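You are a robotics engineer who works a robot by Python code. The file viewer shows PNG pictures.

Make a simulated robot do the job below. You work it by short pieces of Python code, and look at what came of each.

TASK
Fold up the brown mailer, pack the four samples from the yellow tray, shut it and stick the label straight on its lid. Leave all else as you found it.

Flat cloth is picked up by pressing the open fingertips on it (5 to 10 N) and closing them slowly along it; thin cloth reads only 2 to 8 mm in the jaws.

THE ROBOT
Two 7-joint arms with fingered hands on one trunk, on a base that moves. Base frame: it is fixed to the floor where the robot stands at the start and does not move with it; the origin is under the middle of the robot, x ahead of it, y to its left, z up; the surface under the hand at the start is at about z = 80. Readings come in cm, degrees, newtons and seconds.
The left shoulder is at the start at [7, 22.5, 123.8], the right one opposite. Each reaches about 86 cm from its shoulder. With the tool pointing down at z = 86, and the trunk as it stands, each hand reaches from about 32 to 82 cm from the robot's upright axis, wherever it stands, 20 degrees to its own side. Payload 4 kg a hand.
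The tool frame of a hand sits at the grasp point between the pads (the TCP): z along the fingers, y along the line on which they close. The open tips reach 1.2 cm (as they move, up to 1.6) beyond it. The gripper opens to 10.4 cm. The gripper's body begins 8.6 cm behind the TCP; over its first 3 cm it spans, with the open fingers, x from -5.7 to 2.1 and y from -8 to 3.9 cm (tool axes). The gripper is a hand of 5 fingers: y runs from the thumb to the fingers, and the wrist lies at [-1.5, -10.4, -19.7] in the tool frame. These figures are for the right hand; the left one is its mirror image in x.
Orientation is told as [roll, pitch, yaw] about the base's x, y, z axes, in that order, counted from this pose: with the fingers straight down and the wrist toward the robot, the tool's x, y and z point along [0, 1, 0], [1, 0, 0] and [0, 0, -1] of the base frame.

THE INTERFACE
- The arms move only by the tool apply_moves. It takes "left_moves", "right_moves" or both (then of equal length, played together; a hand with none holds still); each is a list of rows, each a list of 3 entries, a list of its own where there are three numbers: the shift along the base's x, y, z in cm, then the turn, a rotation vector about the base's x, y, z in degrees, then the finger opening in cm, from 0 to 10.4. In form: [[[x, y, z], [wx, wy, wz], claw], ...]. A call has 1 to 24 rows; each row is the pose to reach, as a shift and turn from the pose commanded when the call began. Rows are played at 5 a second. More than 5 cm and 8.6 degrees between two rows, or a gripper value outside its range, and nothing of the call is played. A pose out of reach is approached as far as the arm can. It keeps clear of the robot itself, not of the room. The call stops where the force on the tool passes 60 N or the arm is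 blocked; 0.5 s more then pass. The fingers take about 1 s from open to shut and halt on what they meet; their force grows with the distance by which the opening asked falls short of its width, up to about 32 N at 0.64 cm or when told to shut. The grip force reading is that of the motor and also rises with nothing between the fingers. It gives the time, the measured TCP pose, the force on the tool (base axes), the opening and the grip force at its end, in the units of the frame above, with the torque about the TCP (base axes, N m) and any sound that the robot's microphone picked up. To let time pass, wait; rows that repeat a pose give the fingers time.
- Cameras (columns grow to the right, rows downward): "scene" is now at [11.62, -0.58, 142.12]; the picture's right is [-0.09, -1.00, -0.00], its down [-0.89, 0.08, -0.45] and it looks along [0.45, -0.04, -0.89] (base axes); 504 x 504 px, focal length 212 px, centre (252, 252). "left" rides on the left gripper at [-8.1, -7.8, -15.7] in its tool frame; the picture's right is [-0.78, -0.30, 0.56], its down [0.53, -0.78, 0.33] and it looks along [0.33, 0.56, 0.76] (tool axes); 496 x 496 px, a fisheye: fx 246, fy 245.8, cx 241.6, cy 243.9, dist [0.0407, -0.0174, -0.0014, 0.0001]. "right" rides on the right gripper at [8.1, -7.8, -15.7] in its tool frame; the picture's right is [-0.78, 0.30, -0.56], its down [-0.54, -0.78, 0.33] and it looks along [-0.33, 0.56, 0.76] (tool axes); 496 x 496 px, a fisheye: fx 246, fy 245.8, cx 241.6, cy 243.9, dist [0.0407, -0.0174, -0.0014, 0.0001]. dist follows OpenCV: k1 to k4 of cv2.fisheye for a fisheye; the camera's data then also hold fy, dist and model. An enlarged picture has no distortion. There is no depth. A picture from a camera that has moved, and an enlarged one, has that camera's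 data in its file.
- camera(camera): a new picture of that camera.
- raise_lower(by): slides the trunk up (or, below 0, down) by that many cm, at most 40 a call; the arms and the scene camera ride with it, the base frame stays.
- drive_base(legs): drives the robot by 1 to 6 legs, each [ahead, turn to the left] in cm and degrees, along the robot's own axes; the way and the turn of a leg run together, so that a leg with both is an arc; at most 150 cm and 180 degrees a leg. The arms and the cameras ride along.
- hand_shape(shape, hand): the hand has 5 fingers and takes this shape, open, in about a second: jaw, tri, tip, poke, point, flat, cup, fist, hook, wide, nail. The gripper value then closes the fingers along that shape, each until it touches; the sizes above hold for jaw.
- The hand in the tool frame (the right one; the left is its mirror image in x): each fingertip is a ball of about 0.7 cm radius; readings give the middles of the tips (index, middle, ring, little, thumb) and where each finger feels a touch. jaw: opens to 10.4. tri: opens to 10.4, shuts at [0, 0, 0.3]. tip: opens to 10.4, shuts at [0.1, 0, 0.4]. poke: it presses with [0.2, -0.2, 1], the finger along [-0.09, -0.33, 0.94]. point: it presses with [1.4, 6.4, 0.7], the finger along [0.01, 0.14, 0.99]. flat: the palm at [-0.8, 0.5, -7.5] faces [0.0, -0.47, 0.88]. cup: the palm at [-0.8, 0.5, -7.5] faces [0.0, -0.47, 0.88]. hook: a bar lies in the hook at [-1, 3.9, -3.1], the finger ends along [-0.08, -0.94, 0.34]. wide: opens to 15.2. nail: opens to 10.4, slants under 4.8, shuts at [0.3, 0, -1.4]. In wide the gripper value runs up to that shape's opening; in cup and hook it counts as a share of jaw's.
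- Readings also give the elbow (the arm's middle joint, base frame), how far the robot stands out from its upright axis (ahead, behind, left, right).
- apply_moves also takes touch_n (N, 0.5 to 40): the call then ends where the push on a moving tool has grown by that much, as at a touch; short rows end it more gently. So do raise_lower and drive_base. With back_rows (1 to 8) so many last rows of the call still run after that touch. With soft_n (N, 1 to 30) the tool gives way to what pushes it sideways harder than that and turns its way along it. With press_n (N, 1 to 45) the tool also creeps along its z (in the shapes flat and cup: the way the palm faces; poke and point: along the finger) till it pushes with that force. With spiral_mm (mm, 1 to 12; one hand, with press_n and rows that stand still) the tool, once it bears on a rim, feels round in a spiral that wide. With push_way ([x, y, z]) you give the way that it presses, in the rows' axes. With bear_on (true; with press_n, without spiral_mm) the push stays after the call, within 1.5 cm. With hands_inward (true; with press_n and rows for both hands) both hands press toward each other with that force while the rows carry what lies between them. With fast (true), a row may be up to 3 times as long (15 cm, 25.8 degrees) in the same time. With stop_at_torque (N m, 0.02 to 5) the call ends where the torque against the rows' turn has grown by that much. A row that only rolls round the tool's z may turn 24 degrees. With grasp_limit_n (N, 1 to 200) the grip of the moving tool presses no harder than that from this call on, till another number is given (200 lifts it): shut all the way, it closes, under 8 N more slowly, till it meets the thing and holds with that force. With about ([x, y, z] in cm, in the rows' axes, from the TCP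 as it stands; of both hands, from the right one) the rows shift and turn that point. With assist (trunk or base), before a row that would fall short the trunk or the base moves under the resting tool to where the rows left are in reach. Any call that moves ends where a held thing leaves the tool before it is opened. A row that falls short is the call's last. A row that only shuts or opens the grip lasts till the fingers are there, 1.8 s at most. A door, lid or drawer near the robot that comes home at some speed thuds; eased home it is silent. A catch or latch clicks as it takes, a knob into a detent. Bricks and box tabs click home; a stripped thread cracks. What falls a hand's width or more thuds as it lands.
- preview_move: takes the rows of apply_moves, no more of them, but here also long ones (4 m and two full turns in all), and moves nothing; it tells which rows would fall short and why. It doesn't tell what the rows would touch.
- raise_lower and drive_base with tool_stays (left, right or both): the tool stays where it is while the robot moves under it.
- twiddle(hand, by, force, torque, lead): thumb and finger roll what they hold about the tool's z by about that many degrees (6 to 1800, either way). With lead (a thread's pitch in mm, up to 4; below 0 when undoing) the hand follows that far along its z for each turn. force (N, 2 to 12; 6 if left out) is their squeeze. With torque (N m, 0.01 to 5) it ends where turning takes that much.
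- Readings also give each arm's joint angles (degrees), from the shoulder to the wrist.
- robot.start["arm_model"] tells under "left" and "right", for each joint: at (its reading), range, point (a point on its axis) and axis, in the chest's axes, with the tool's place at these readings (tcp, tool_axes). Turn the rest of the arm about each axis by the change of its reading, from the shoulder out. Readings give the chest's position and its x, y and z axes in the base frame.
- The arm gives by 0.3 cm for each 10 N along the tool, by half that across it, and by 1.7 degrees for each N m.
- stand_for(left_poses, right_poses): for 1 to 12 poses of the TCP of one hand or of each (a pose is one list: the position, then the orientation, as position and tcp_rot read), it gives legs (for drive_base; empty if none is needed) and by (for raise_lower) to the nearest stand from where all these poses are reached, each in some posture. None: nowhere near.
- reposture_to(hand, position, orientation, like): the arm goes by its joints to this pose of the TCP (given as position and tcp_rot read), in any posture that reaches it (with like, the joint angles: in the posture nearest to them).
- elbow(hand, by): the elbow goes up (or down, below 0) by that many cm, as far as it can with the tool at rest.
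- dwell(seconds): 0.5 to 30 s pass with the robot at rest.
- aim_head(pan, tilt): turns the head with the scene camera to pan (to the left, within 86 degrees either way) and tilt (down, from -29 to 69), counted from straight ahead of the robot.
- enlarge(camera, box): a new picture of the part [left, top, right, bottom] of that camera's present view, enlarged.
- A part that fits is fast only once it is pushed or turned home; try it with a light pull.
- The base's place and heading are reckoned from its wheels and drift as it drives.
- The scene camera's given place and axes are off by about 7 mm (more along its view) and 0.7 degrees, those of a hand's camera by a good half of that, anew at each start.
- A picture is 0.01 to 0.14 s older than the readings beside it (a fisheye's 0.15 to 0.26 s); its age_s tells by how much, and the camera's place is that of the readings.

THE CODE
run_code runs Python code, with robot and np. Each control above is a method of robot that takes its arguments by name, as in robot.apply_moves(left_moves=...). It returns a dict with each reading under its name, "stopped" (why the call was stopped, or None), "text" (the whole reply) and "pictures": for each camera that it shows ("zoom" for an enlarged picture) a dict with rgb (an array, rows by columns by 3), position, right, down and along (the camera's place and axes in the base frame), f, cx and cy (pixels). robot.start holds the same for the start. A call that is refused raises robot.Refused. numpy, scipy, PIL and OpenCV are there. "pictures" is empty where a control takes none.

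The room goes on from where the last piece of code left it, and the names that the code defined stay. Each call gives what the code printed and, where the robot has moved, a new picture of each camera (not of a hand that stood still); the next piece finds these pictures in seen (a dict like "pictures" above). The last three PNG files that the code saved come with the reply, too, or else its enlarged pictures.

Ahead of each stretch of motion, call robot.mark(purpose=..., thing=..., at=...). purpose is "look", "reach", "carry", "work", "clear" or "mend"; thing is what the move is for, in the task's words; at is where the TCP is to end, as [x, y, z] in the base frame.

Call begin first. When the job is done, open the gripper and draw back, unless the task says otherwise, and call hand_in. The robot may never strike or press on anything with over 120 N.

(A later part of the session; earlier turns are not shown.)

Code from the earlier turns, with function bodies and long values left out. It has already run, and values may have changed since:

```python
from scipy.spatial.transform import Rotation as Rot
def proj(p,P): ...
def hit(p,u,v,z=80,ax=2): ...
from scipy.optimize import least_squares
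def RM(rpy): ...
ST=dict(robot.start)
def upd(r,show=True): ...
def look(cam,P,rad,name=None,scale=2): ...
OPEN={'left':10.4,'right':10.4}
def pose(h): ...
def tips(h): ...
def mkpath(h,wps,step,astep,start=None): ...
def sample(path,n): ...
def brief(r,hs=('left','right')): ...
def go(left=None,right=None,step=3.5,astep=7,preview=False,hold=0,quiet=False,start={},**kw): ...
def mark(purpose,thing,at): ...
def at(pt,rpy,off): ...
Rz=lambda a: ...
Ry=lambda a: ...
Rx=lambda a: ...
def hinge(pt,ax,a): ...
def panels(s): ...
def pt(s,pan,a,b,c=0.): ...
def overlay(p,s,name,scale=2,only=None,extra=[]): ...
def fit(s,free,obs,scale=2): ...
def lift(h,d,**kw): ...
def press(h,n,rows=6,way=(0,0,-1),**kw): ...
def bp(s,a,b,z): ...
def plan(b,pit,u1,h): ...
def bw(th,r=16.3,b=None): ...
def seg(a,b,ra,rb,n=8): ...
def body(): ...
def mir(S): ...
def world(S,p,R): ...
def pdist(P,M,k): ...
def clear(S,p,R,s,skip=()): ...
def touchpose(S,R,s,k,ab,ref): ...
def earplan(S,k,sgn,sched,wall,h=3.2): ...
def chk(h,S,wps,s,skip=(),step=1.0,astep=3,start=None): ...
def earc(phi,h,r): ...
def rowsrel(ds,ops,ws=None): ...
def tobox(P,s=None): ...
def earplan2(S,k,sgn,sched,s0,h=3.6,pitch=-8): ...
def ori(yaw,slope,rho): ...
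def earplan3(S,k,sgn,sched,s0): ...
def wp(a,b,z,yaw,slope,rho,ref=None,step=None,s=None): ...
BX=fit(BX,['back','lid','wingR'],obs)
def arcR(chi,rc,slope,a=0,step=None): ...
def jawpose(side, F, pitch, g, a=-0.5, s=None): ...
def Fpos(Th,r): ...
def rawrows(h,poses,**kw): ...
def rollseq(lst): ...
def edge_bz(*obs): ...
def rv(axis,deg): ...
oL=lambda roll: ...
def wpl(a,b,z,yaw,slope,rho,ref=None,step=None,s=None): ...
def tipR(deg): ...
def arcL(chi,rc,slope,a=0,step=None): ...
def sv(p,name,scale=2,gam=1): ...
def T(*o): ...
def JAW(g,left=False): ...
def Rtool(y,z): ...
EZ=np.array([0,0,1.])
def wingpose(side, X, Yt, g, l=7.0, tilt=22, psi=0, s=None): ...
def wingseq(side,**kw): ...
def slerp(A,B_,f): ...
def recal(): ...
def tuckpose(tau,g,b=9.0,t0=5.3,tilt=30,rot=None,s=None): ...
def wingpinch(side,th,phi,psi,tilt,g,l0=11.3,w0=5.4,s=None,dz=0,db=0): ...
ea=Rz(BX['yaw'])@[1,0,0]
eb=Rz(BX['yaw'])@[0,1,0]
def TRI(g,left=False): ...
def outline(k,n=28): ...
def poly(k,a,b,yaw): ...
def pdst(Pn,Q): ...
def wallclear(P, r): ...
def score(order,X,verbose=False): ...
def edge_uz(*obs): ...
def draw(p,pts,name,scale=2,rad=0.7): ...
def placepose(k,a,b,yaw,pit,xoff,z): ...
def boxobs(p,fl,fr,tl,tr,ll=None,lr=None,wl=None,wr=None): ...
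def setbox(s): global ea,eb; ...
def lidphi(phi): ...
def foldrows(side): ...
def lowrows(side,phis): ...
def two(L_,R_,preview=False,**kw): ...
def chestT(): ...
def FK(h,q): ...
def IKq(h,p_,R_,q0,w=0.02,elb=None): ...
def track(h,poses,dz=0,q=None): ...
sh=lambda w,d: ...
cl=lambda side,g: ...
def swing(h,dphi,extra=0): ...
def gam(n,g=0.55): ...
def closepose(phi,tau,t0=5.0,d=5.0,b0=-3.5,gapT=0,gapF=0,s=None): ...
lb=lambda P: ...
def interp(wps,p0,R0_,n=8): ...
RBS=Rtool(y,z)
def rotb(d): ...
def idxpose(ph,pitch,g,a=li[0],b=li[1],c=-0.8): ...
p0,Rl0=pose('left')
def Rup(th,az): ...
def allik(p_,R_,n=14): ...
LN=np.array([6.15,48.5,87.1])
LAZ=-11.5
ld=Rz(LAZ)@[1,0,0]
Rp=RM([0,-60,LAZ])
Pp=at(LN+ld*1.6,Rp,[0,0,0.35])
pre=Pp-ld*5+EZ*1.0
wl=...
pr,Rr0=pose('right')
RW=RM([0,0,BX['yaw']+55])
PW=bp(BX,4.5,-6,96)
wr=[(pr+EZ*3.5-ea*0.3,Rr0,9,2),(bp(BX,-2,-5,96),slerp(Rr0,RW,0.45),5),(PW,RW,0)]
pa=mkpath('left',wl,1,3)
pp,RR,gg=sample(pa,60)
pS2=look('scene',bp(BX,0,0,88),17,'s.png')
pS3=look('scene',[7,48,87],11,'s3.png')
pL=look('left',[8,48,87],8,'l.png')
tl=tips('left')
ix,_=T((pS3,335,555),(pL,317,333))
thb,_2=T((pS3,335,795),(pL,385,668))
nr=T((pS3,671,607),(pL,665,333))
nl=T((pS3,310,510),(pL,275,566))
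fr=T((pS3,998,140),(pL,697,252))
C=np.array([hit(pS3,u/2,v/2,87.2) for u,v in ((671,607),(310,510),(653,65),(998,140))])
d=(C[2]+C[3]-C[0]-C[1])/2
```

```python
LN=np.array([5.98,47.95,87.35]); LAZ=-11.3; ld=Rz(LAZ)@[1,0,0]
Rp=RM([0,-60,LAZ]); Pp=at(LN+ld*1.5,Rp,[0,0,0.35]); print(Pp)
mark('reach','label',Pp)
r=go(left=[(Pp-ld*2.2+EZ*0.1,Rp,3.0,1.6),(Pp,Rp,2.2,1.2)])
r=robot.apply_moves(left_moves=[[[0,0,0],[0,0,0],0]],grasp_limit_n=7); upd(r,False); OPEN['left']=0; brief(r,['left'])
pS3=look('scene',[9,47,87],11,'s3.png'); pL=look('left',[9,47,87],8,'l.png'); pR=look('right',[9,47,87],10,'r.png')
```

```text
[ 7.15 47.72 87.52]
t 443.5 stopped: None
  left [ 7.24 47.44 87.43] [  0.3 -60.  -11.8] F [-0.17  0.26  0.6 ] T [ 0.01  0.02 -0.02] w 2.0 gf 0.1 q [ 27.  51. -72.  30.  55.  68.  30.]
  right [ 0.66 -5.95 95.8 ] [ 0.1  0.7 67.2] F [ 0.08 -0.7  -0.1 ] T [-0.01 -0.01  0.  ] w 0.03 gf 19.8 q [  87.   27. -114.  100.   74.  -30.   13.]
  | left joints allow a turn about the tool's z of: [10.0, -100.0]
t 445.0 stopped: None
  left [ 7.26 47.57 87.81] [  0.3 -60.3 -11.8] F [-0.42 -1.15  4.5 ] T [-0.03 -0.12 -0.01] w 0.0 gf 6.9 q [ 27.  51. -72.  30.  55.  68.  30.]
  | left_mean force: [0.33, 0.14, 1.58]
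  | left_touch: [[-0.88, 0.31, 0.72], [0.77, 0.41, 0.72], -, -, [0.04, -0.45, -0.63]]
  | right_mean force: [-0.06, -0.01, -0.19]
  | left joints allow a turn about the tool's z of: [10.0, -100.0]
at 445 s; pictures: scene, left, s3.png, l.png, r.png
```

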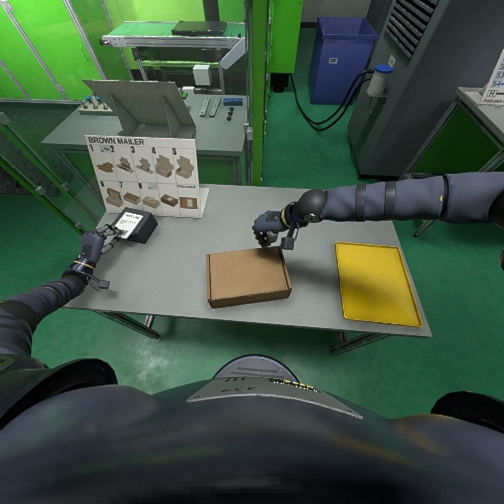

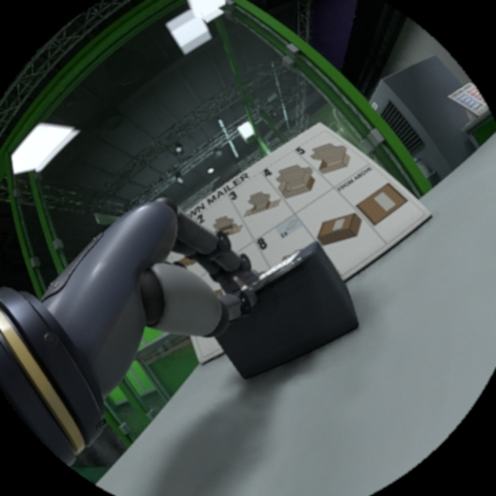

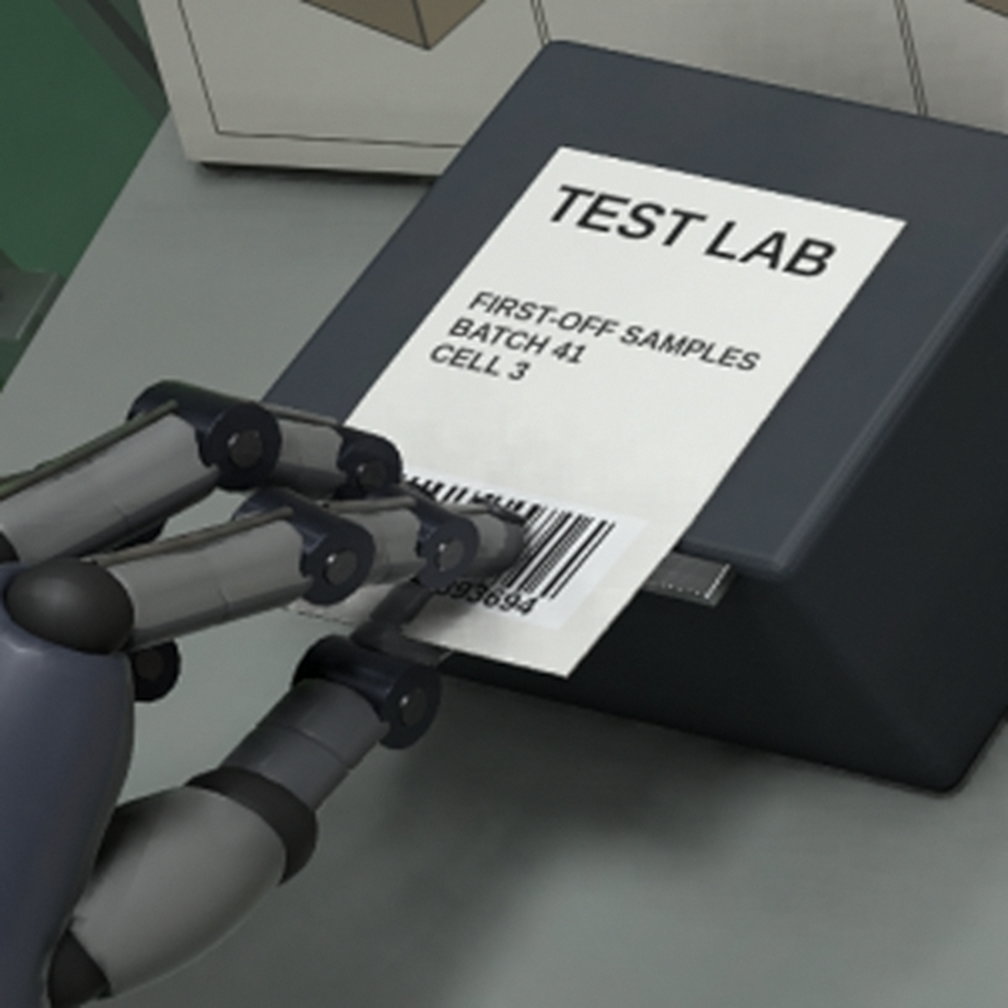

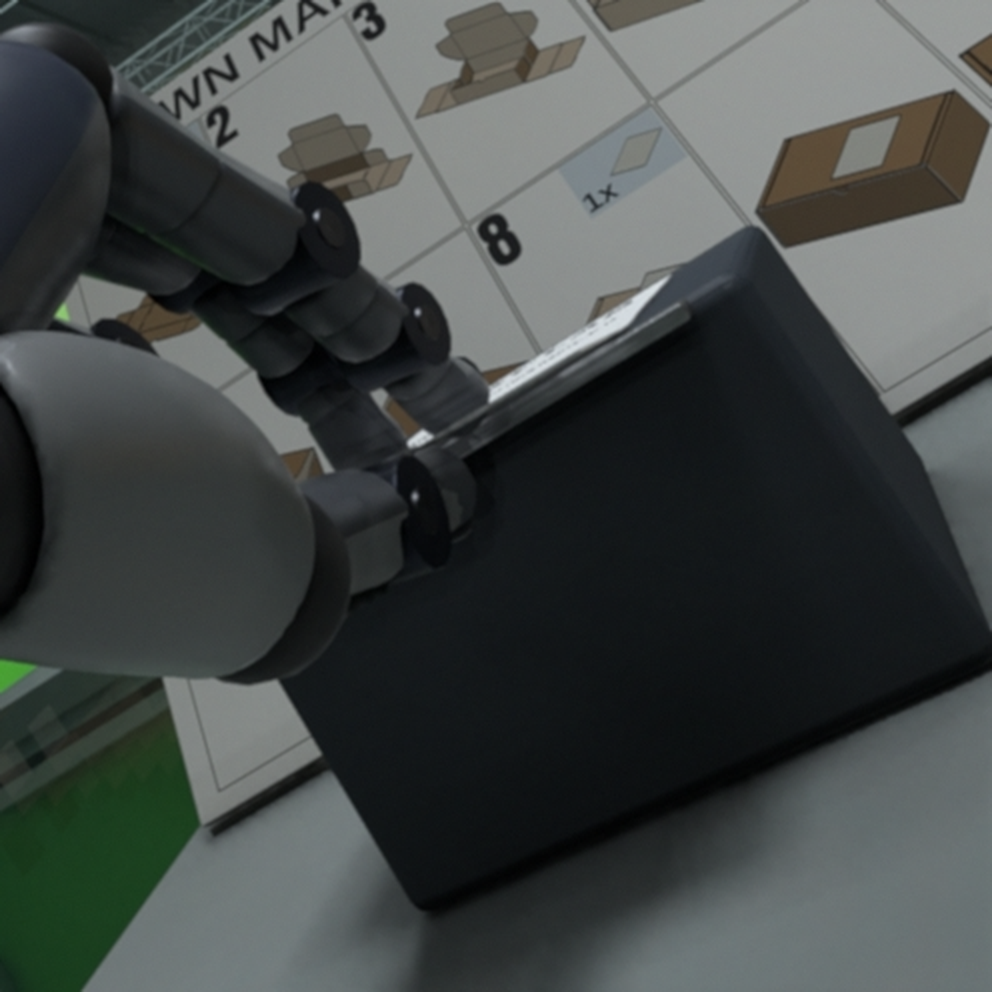

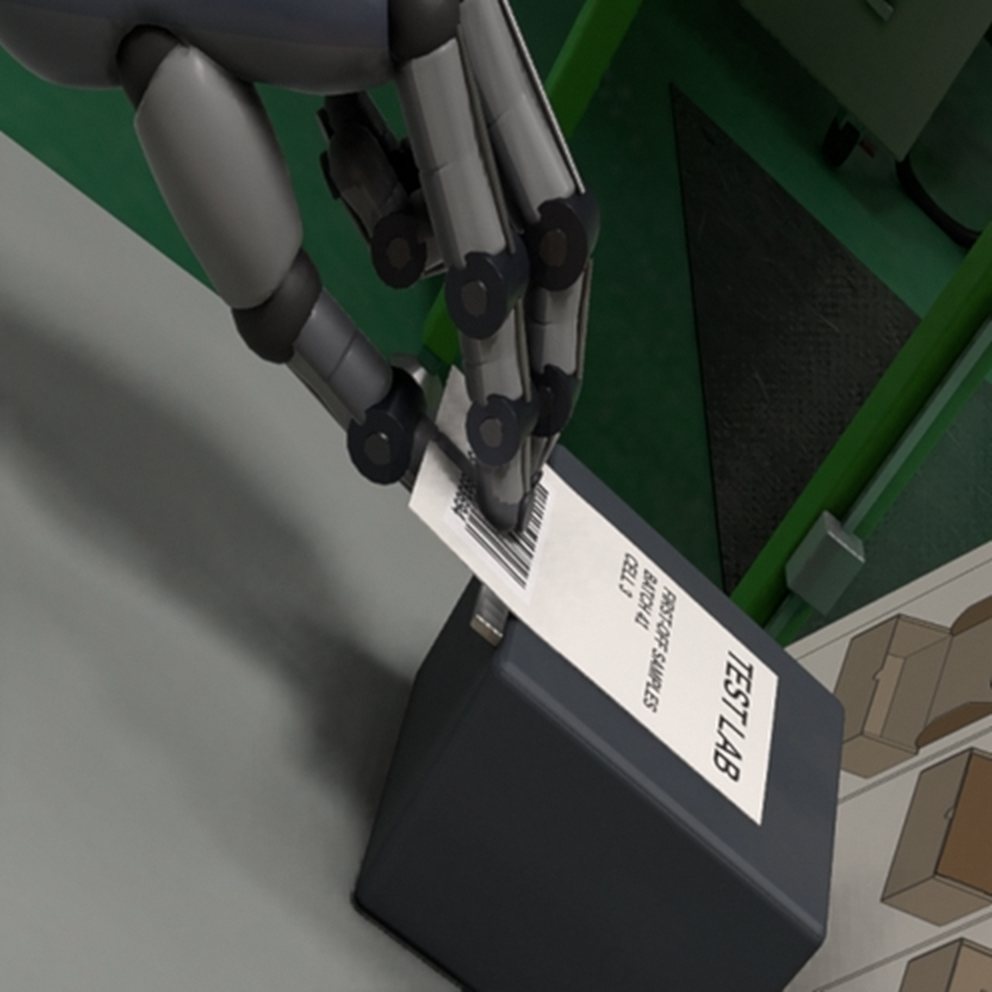

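```python
p_,R_=pose('left'); print(ST['left_fingertips'])
rows=[(Pp+EZ*h+ld*f,Rp,0) for h,f in ((0.7,0.05),(1.3,0.15),(1.9,0.3),(2.5,0.5))]
mark('work','label (peel it off)',Pp+EZ*6+ld*1.4)
r=rawrows('left',rows); brief(r,['left']); print(ST['left_fingertips'])
pS3=look('scene',[9,47,88],11,'s3.png'); pL=look('left',[9,47,88],8,'l.png'); pR=look('right',[9,47,88],10,'r.png')
```

```text
[[-0.91, 0.72, 0.58], [0.94, 0.81, 0.42], [2.4, -0.62, -6.03], [3.62, -0.79, -6.61], [0.0, -0.69, 0.36]]
t 446.1 stopped: None
  left [ 7.56 47.47 89.66] [ -0.5 -59.9 -10.7] F [ 1.26 -1.22  0.1 ] T [-0.   -0.03 -0.02] w 0.0 gf 6.6 q [ 26.  56. -70.  40.  57.  64.  27.]
  | left_touch: [[-0.77, -0.03, 0.52], [0.91, -0.02, 0.3], -, -, [0.0, -0.03, 0.17]]
  | left joints allow a turn about the tool's z of: [20.0, -90.0]
[[-0.86, 0.5, 0.43], [0.91, 0.54, 0.33], [2.51, -0.5, -6.53], [3.59, -0.53, -7.01], [-0.04, -0.58, 0.2]]
at 446 s; pictures: scene, left, s3.png, l.png, r.png
```

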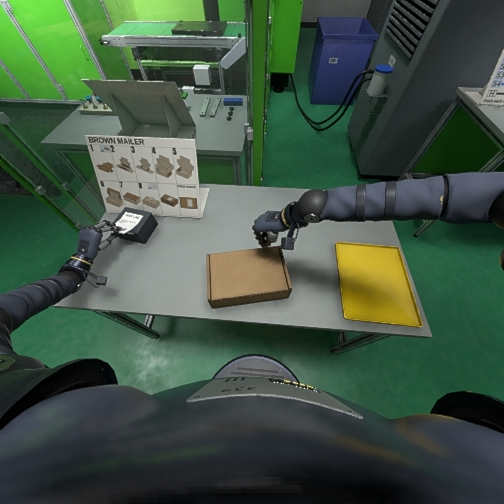

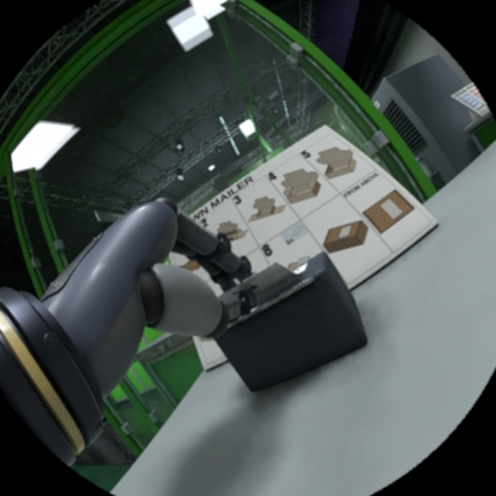

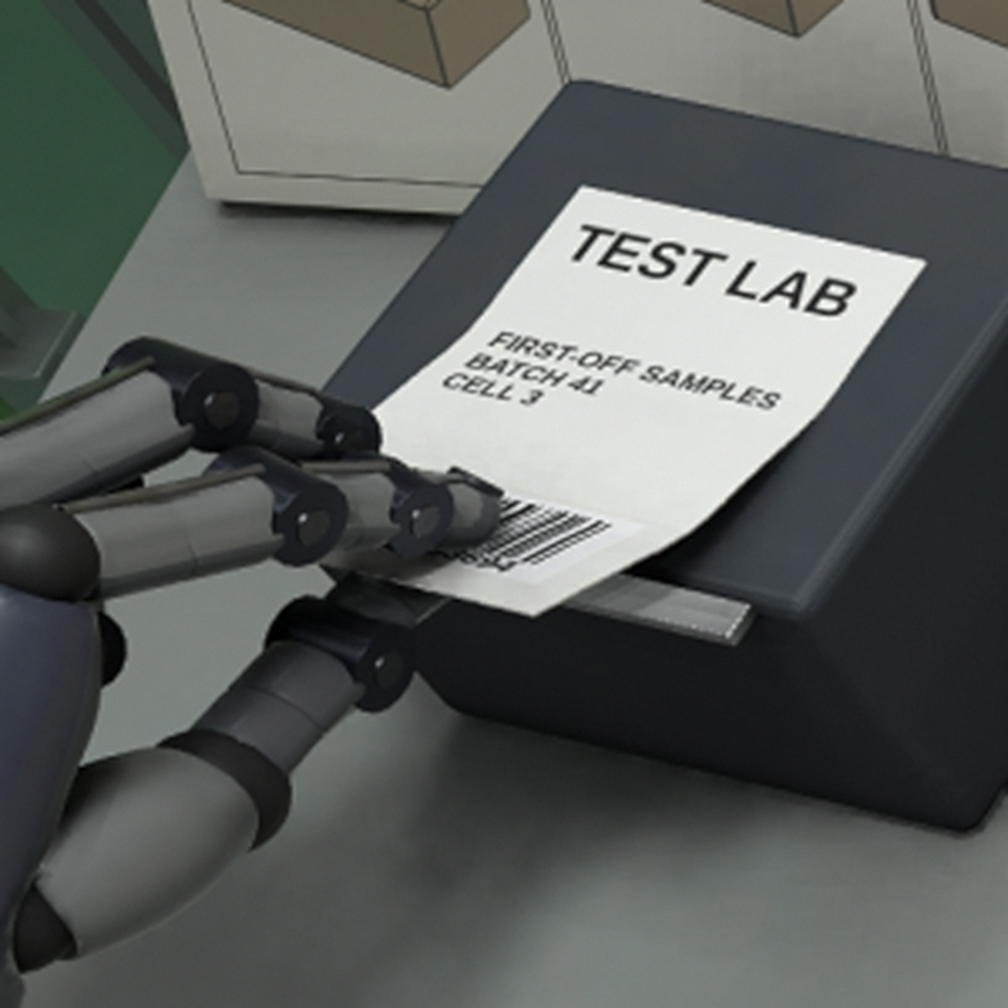

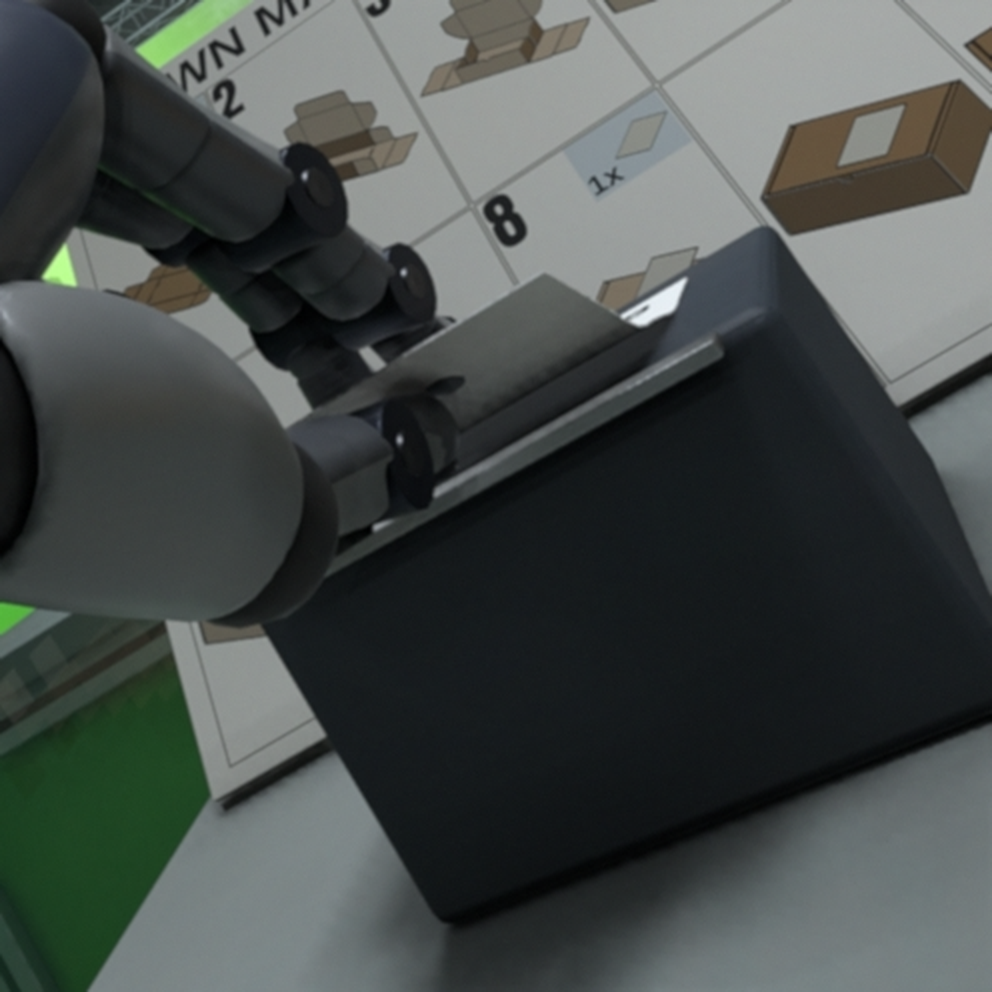

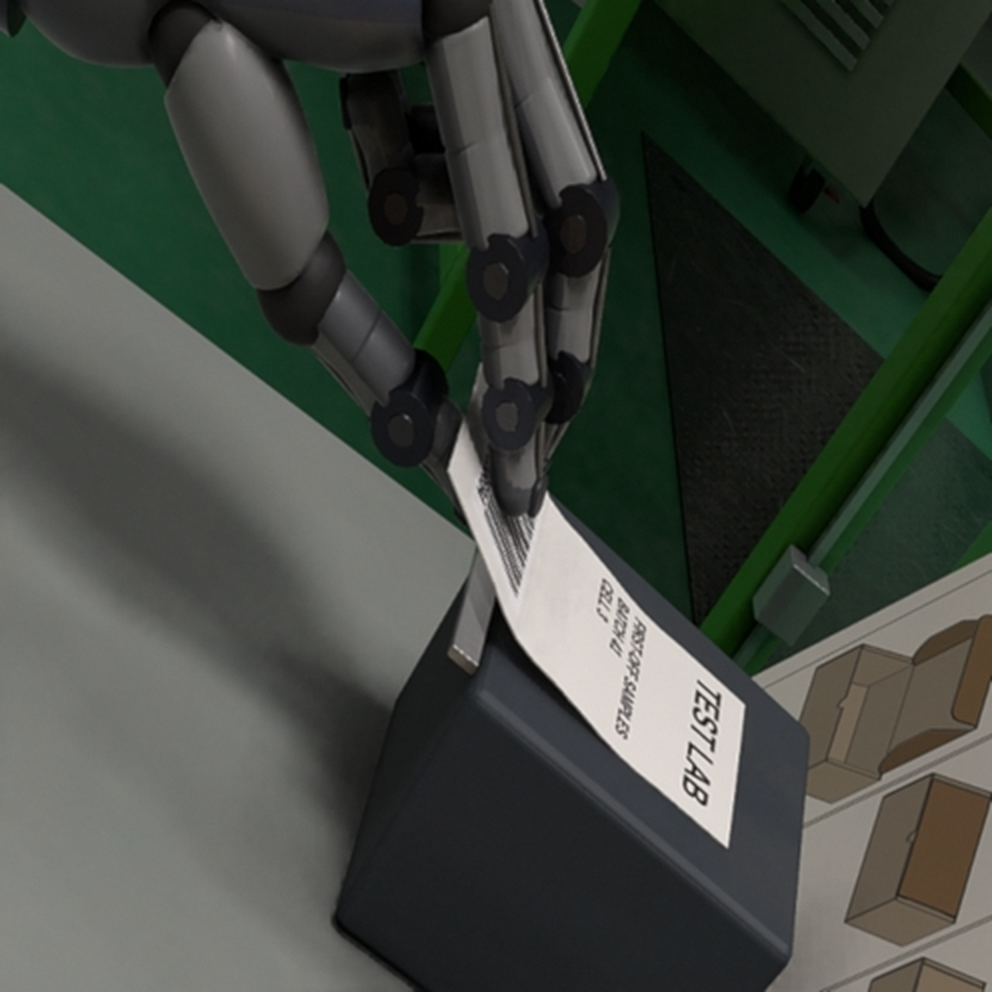

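```python
rows=[(Pp+EZ*h+ld*f,Rp,0) for h,f in ((3.2,0.8),(4.0,1.05),(4.9,1.25),(5.9,1.35),(7,1.2),(8.2,0.6),(9.5,-0.6))]
mark('work','label (peel it off)',rows[-1][0])
r=rawrows('left',rows); brief(r,['left']); print(ST['left_fingertips'])
pS3=look('scene',[9,47,93],11,'s3.png'); pL=look('left',[9,47,94],8,'l.png'); pR=look('right',[9,47,92],11,'r.png')
```

```text
t 448.0 stopped: None
  left [ 6.55 47.99 97.08] [ -0.4 -59.7 -11. ] F [-0.15  0.17 -0.1 ] T [-0.05  0.03  0.  ] w 0.0 gf 7.4 q [ 25.  71. -69.  62.  62.  57.  22.]
  | left_touch: [[-0.84, -0.03, 0.4], [0.86, 0.02, 0.33], -, -, [0.04, 0.04, 0.35]]
  | left joints allow a turn about the tool's z of: [240.0, -90.0]
[[-0.76, 0.56, 0.35], [0.79, 0.63, 0.39], [2.56, -0.48, -6.62], [3.59, -0.53, -7.01], [-0.04, -0.58, 0.2]]
at 448 s; pictures: scene, left, s3.png, l.png, r.png
```

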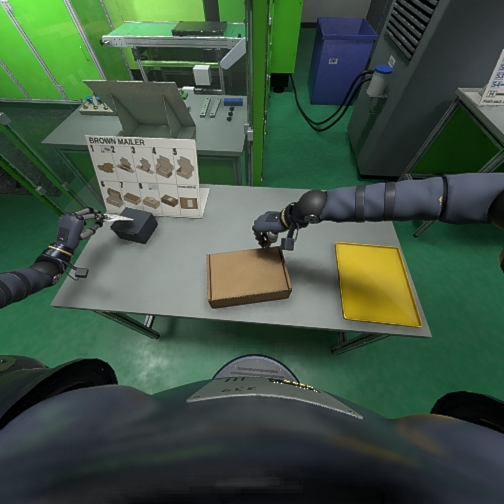

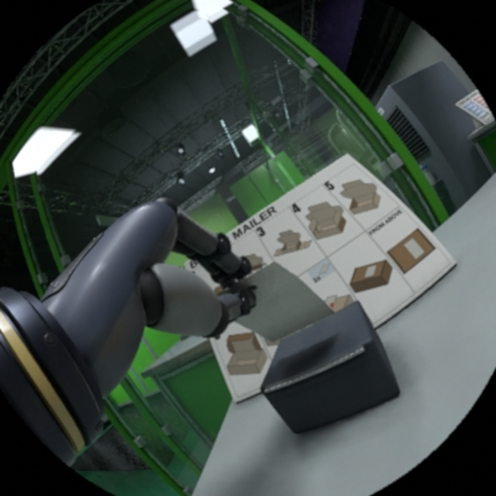

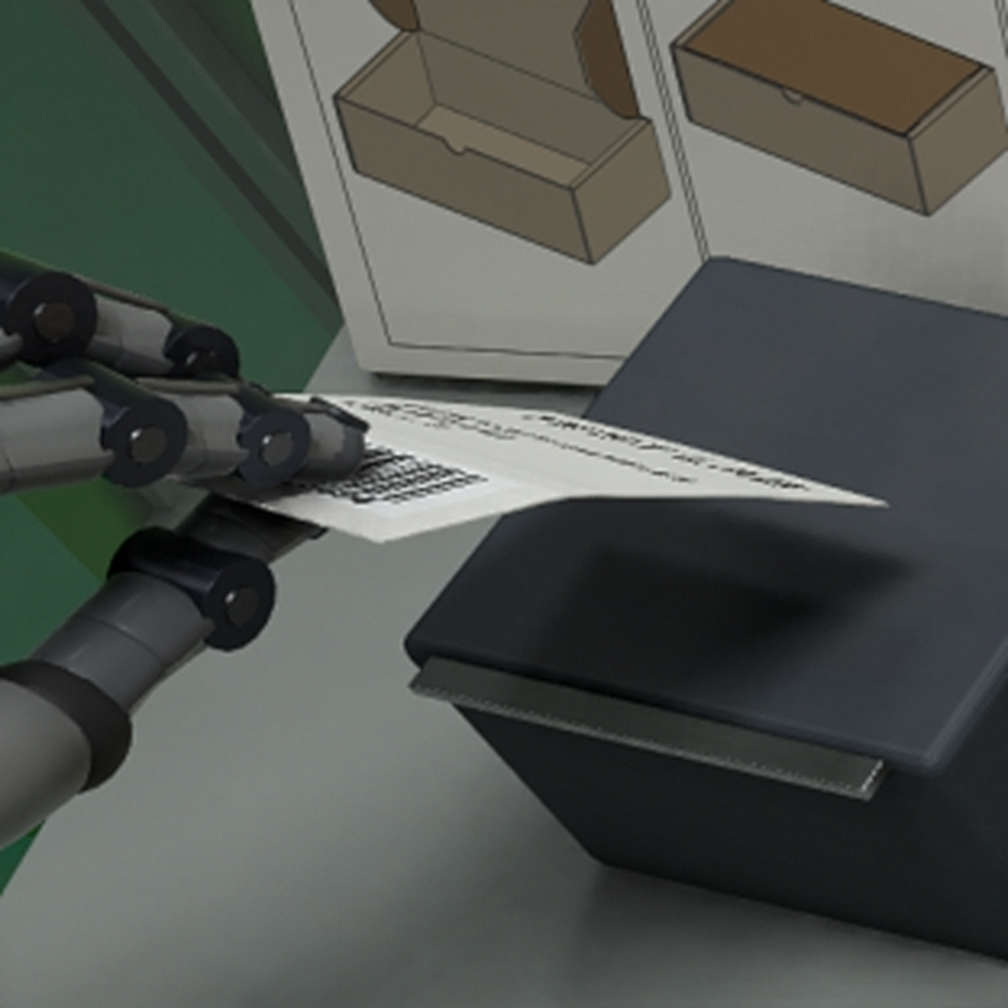

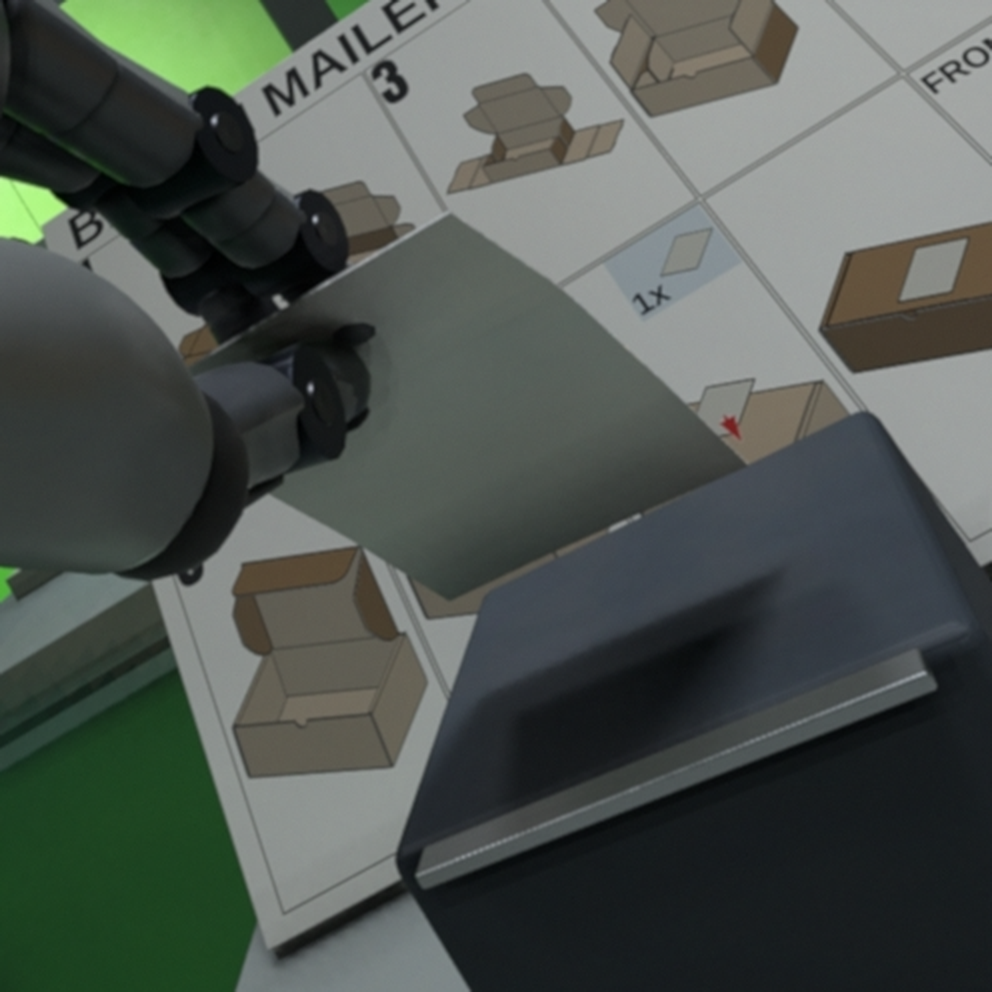

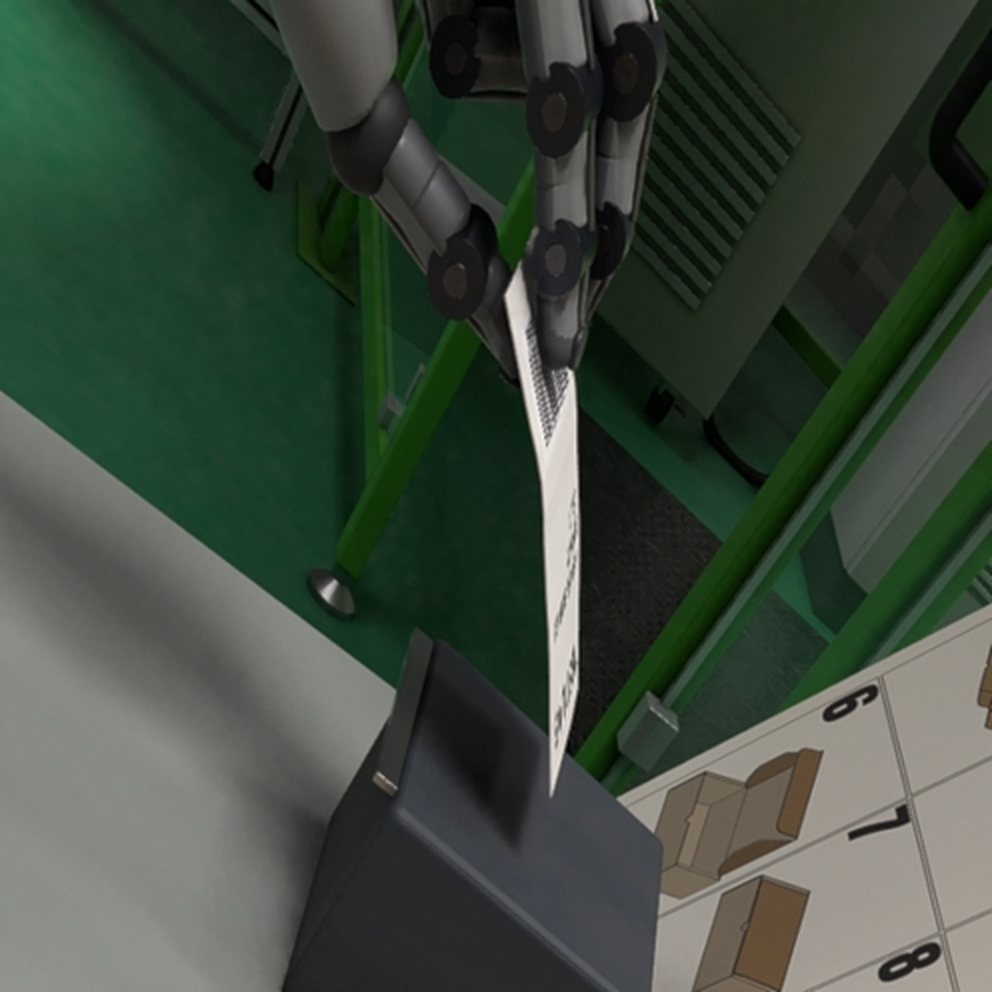

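```python
p_,R_=pose('left'); tt=lambda P:R_.T@(P-p_)
A=T((pS3,381,542),(pL,451,213),(pR,505,295)); Bh=T((pS3,568,499),(pL,562,286),(pR,541,480)); C=T((pS3,889,505),(pR,552,797)); D=T((pS3,580,413),(pL,451,600))
for x in (A,Bh,C,D): print(x,tt(x[0]))
print(np.linalg.norm(Bh[0]-A[0]),np.linalg.norm(C[0]-Bh[0]),np.linalg.norm(C[0]-D[0]))
print('idx',T((pS3,335,440),(pR,556,345))[0],tips('left')[0])
```

```text
(array([ 4.61, 44.58, 97.79]), [0.19, 0.24, 0.4]) [-3.73 -0.02 -1.41]
(array([ 7.52, 43.83, 95.62]), [0.21, 0.24, 0.43]) [-3.88 -0.39  2.27]
(array([12.21, 42.29, 90.39]), [0.38, 0.38]) [-4.46 -2.43  9.14]
(array([14.49, 50.16, 89.36]), [0.12, 0.12]) [ 3.71 -2.94 10.25]
3.701318660586298 7.1901240838454 8.256163410352986
idx [ 6.88 46.47 97.6 ] [ 6.98 47.13 97.39]
at 448 s; pictures: none, as the robot has not moved
```

```python
obs=[(pS2,'floor',-8.2,12.85,170,877),(pS2,'floor',-8.2,-12.85,914,776),(pS2,'sideL',-8.2,21.25,126,790),(pS2,'sideR',-8.2,-21.25,948,678),(pS2,'sideL',8.2,21.25,113,343)]
s1=fit(BX,['x','y','yaw'],obs)
Rq=RM([0,-68,BX['yaw']]); PIN=np.array([0,0,0.35])
Ph=at(bp(BX,-2.4,0,88.45+5.3+1.5),Rq,PIN)
p_,R_=pose('left')
wl=[(np.array([1.0,41,99.5]),slerp(R_,Rq,0.25),0),(np.array([-5.5,22,99]),slerp(R_,Rq,0.7),0),(Ph+eb*6+EZ*1.3-ea*0.7,Rq,0),(Ph,Rq,0,2.0)]
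r=go(left=wl,preview=True)
if 'every row' in r['text']:
    mark('carry','label',Ph)
    r=go(left=wl,step=3.2)
    pS2=look('scene',bp(BX,0,0,90),17,'s.png'); pR=look('right',bp(BX,0,0,90),13,'r.png'); pL=look('left',bp(BX,2,0,90),9,'l.png')
```

```text
{'x': -5.01, 'y': -1.02, 'yaw': 12.55} res cm [0.1  0.18 0.1  0.13 0.04]
17 rows; every row is in reach
left fingertips at the last pose, as now bent (base frame): [[35.4, -5.7, 95.6], [35.5, -4.1, 95.7], [28.7, -2.1, 97.3], [28.3, -0.9, 97.4], [34.8, -4.9, 94.7]]
t 452.4 stopped: None
  left [-7.56 -1.57 95.47] [  0.5 -68.3  11.7] F [-0.23  0.46 -0.4 ] T [-0.04  0.01  0.01] w 0.0 gf 6.7 q [  6.  18. -76.  98.  85.  90. -82.]
  right [ 0.66 -6.08 95.87] [ 0.   0.8 67.1] F [-0.27  0.24 -0.1 ] T [-0.01 -0.01 -0.04] w 0.03 gf 20.1 q [  87.   27. -114.  100.   74.  -30.   13.]
  | left_touch: [[-0.76, -0.14, 0.3], [0.94, 0.09, 0.27], -, -, [-0.04, -0.16, 0.3]]
  | left joints allow a turn about the tool's z of: [110.0, -90.0]
at 452 s; pictures: scene, left, s.png, r.png, l.png
```

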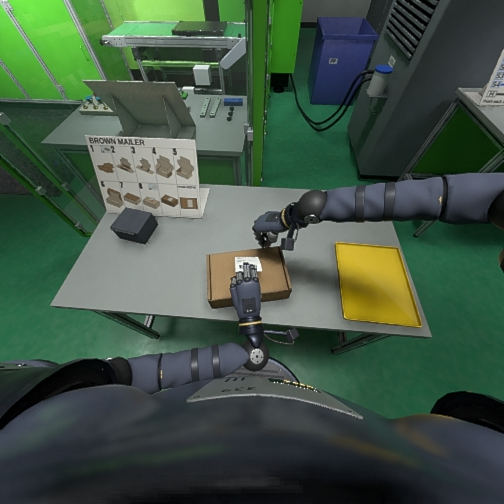

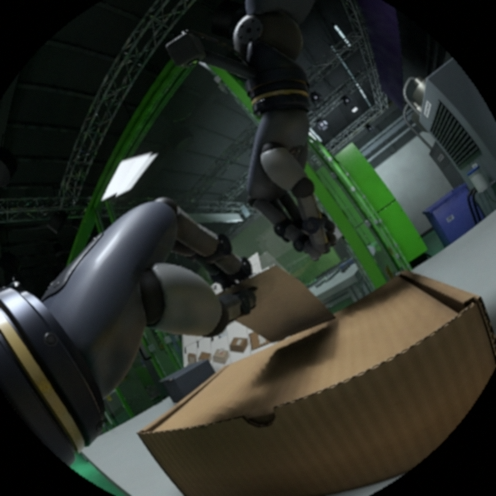

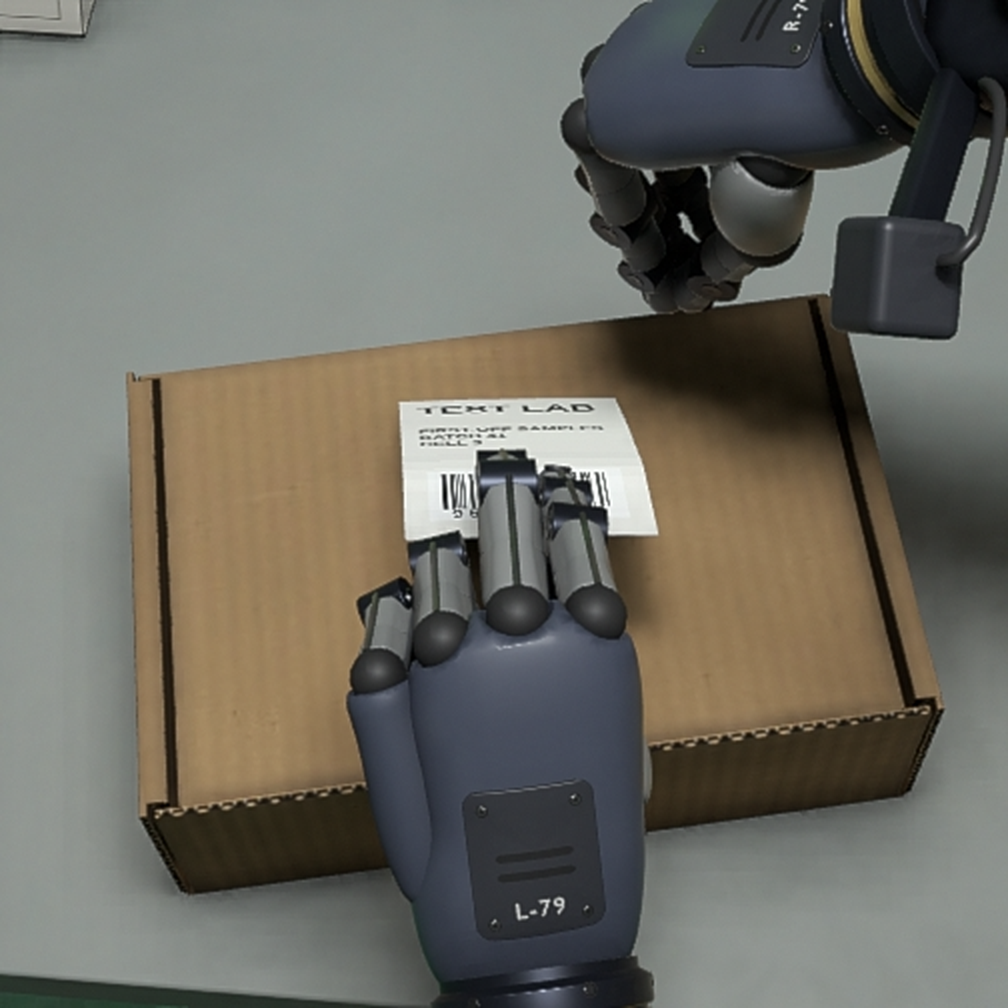

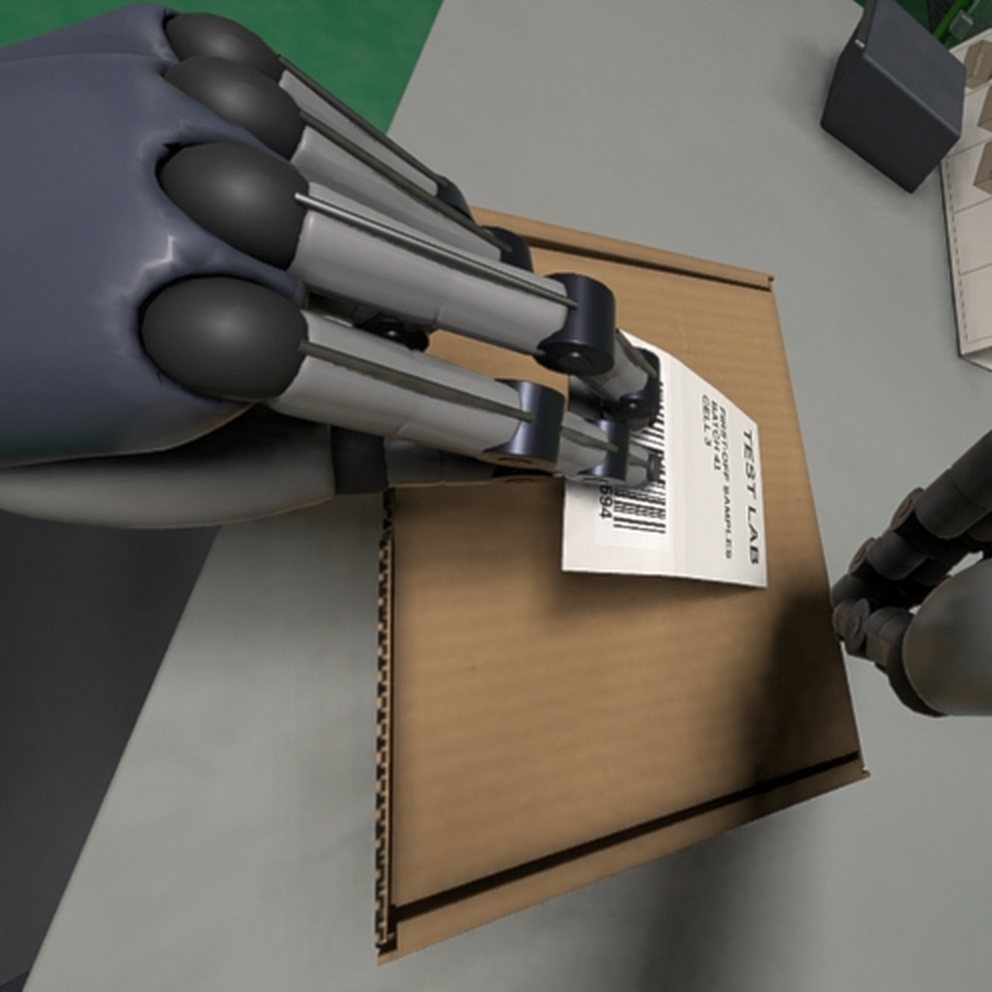

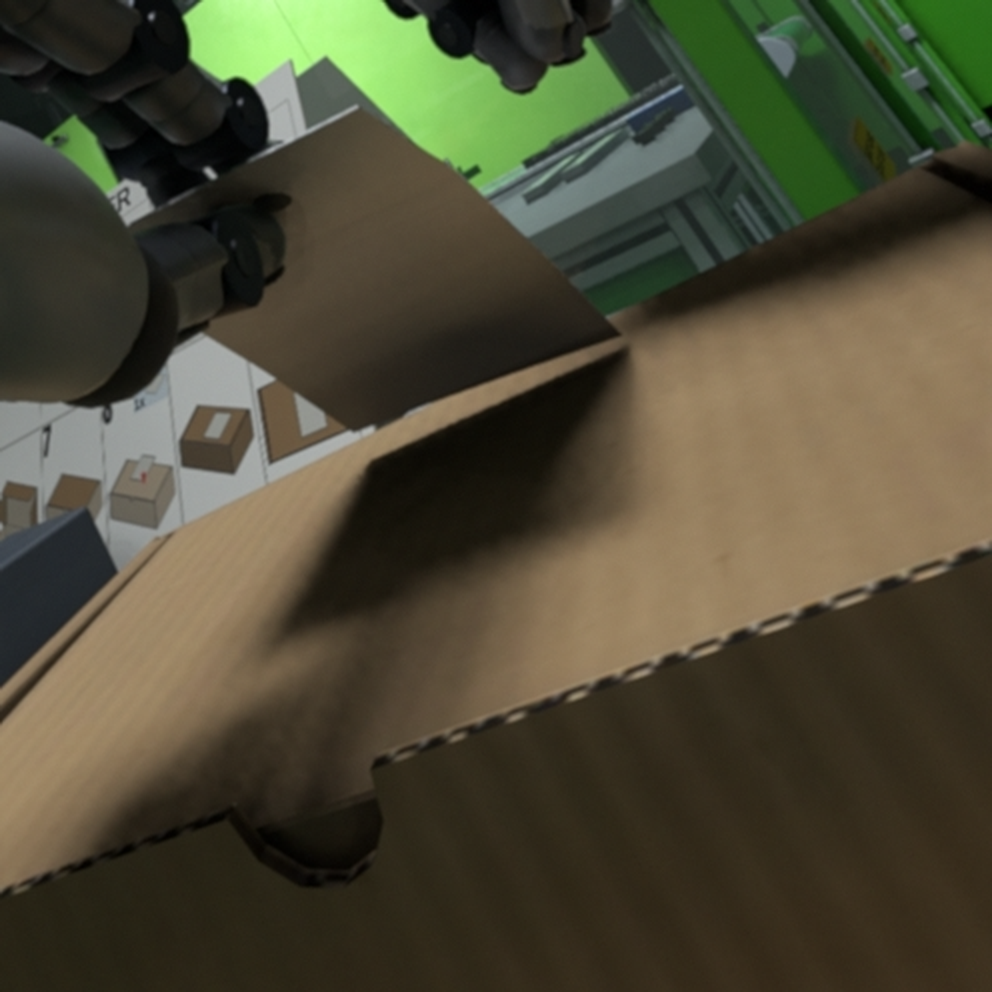

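```python
sS=fit(BX,['x','y','yaw'],[(pS2,'sideL',8.2,21.25,129,375),(pS2,'sideL',-8.2,21.25,141,806),(pS2,'floor',-8.2,12.85,187,893),(pS2,'floor',-8.2,-12.85,908,796),(pS2,'sideR',-8.2,-21.25,942,698)])
sR=fit(BX,['x','y','yaw','z'],[(pR,'sideL',8.2,21.25,773,279),(pR,'sideR',8.2,-21.25,868,775),(pR,'sideR',-8.2,-21.25,381,961)])
LL,LWd=11.4,7.7
def labpts(x):
    P=np.array(x[:3]); Rl=Rz(x[3])@Rx(x[4])@Ry(x[5]); out={}
    for i in range(4):
        out['L%d'%i]=P+Rl@[0,LWd/2,0]; out['R%d'%i]=P-Rl@[0,LWd/2,0]
        if i<3:
            P=P+Rl@[LL/3,0,0]
            if i<2: Rl=Rl@Ry(x[6+i])
    return out
def labfit(ob,x0):
    def r(x):
        o=labpts(x); return np.concatenate([(proj(p,o[k])-np.array([u,v])/2)*np.linalg.norm(o[k]-p['position'])/p['f']*w for p,k,u,v,w in ob]+[[0.003*x[7]]])
    q=least_squares(r,x0,loss='soft_l1',f_scale=0.1); print(q.x.round(2),np.linalg.norm(q.fun[:-1].reshape(-1,2),axis=1)); return q.x
ob=[(pS2,'L3',399,402,1),(pS2,'R3',615,398,1),(pS2,'R1',643,463,1),(pS2,'R0',659,535,1),(pS2,'L0',405,538,1),
(pR,'R0',562,571,1),(pR,'R1',667,576,1),(pR,'R3',767,587,1),(pR,'L3',757,422,1),(pR,'L1',685,367,.5),
(pL,'R0',357,107,.7),(pL,'R1',450,167,.7),(pL,'R3',622,335,.7),(pL,'L3',347,428,.7)]
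xl=labfit(ob,[-9,-1.8,96,12,0,25,12,3])
for k,v in labpts(xl).items(): print(k,tobox(v))
print(BX['yaw'],tobox(pose('left')[0]),ST['left_fingertips'])
```

```text
{'x': -5.01, 'y': -1.03, 'yaw': 12.59} res cm [0.09 0.21 0.07 0.24 0.21]
{'x': -4.55, 'y': -0.78, 'yaw': 12.36, 'z': 0.33} res cm [0.04 0.06 0.03]
[-8.74 -1.97 95.73  8.56  4.94 25.07 18.71 -0.  ] [0.3  0.28 0.25 0.23 0.16 0.39 0.12 0.6  0.59 0.5  0.2  0.22 0.06 0.1 ]
L0 [-3.61  3.63 96.06]
R0 [-4.11 -4.02 95.4 ]
L1 [-0.17  3.55 94.46]
R1 [-0.67 -4.11 93.8 ]
L2 [ 2.58  3.6  91.84]
R2 [ 2.09 -4.06 91.18]
L3 [ 5.33  3.65 89.22]
R3 [ 4.84 -4.01 88.56]
12.26 [-2.62 -0.05 95.47] [[-0.88, 0.41, 0.41], [0.79, 0.63, 0.39], [2.56, -0.48, -6.62], [3.59, -0.53, -7.01], [0.0, -0.63, 0.27]]
at 452 s; pictures: none, as the robot has not moved
```

```python
setbox(sS)
def align(p,ob,rot=False):
    def mk(x):
        q=dict(p); q['position']=np.asarray(p['position'])+x[:3]
        if rot:
            Rr_=Rot.from_rotvec(np.radians(x[3:])).as_matrix()
            for k in('right','down','along'): q[k]=Rr_@np.asarray(p[k])
        return q
    def r(x):
        q=mk(x); return np.concatenate([(proj(q,P)-np.array([u,v])/2)*np.linalg.norm(P-q['position'])/q['f'] for P,u,v in ob]+[x[:3]*0.1,x[3:]*0.15])
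    s=least_squares(r,np.zeros(6)); print(s.x.round(2),np.linalg.norm(s.fun[:-6].reshape(-1,2),axis=1)); return mk(s.x)
pRa=align(pR,[(pt(BX,'sideL',8.2,21.25),773,279),(pt(BX,'sideR',8.2,-21.25),868,775),(pt(BX,'sideR',-8.2,-21.25),381,961)],True)
ob=[(pS2,'L3',399,402,1),(pS2,'R3',615,398,1),(pS2,'R1',643,463,1),(pS2,'R0',659,535,1),(pS2,'L0',405,538,1),
(pRa,'R0',562,571,1),(pRa,'R1',667,576,1),(pRa,'R3',767,587,1),(pRa,'L3',757,422,1)]
xl=labfit(ob,xl)
for k,v in labpts(xl).items(): print(k,tobox(v))
obl=[(pL,'R0',357,107,.7),(pL,'R1',450,167,.7),(pL,'R3',622,335,.7),(pL,'L3',347,428,.7)]
xl2=labfit(ob+obl,xl)
for k,v in labpts(xl2).items(): print(k,tobox(v))
# direct check from above
for z in (89.0,): print([tobox(hit(pS2,u/2,v/2,z)) for u,v in((399,402),(615,398))],[tobox(hit(pRa,u/2,v/2,z)) for u,v in((757,422),(767,587))])
```

```text
[-0.36 -0.34 -0.33  0.16  0.15  0.23] [0.02 0.03 0.02]
[-8.96 -2.18 95.98  8.24  4.88 28.91 12.94 -0.01] [0.1  0.04 0.14 0.06 0.04 0.07 0.14 0.09 0.04]
L0 [-3.82  3.56 96.3 ]
R0 [-4.4  -4.09 95.65]
L1 [-0.49  3.47 94.47]
R1 [-1.07 -4.18 93.82]
L2 [ 2.35  3.47 91.95]
R2 [ 1.77 -4.18 91.29]
L3 [ 5.19  3.47 89.42]
R3 [ 4.61 -4.18 88.77]
[-8.94 -2.14 95.87  8.2   5.06 28.3  13.91  0.  ] [0.12 0.07 0.13 0.   0.06 0.08 0.16 0.13 0.05 0.2  0.26 0.14 0.18]
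L0 [-3.79  3.6  96.21]
R0 [-4.37 -4.05 95.53]
L1 [-0.44  3.5  94.41]
R1 [-1.02 -4.15 93.73]
L2 [ 2.39  3.51 91.87]
R2 [ 1.8  -4.14 91.19]
L3 [ 5.21  3.52 89.33]
R3 [ 4.62 -4.13 88.65]
[array([ 5.35,  3.41, 89.  ]), array([ 4.42, -4.17, 89.  ])] [array([ 5.45,  3.71, 89.  ]), array([ 4.58, -4.19, 89.  ])]
at 452 s; pictures: none, as the robot has not moved
```

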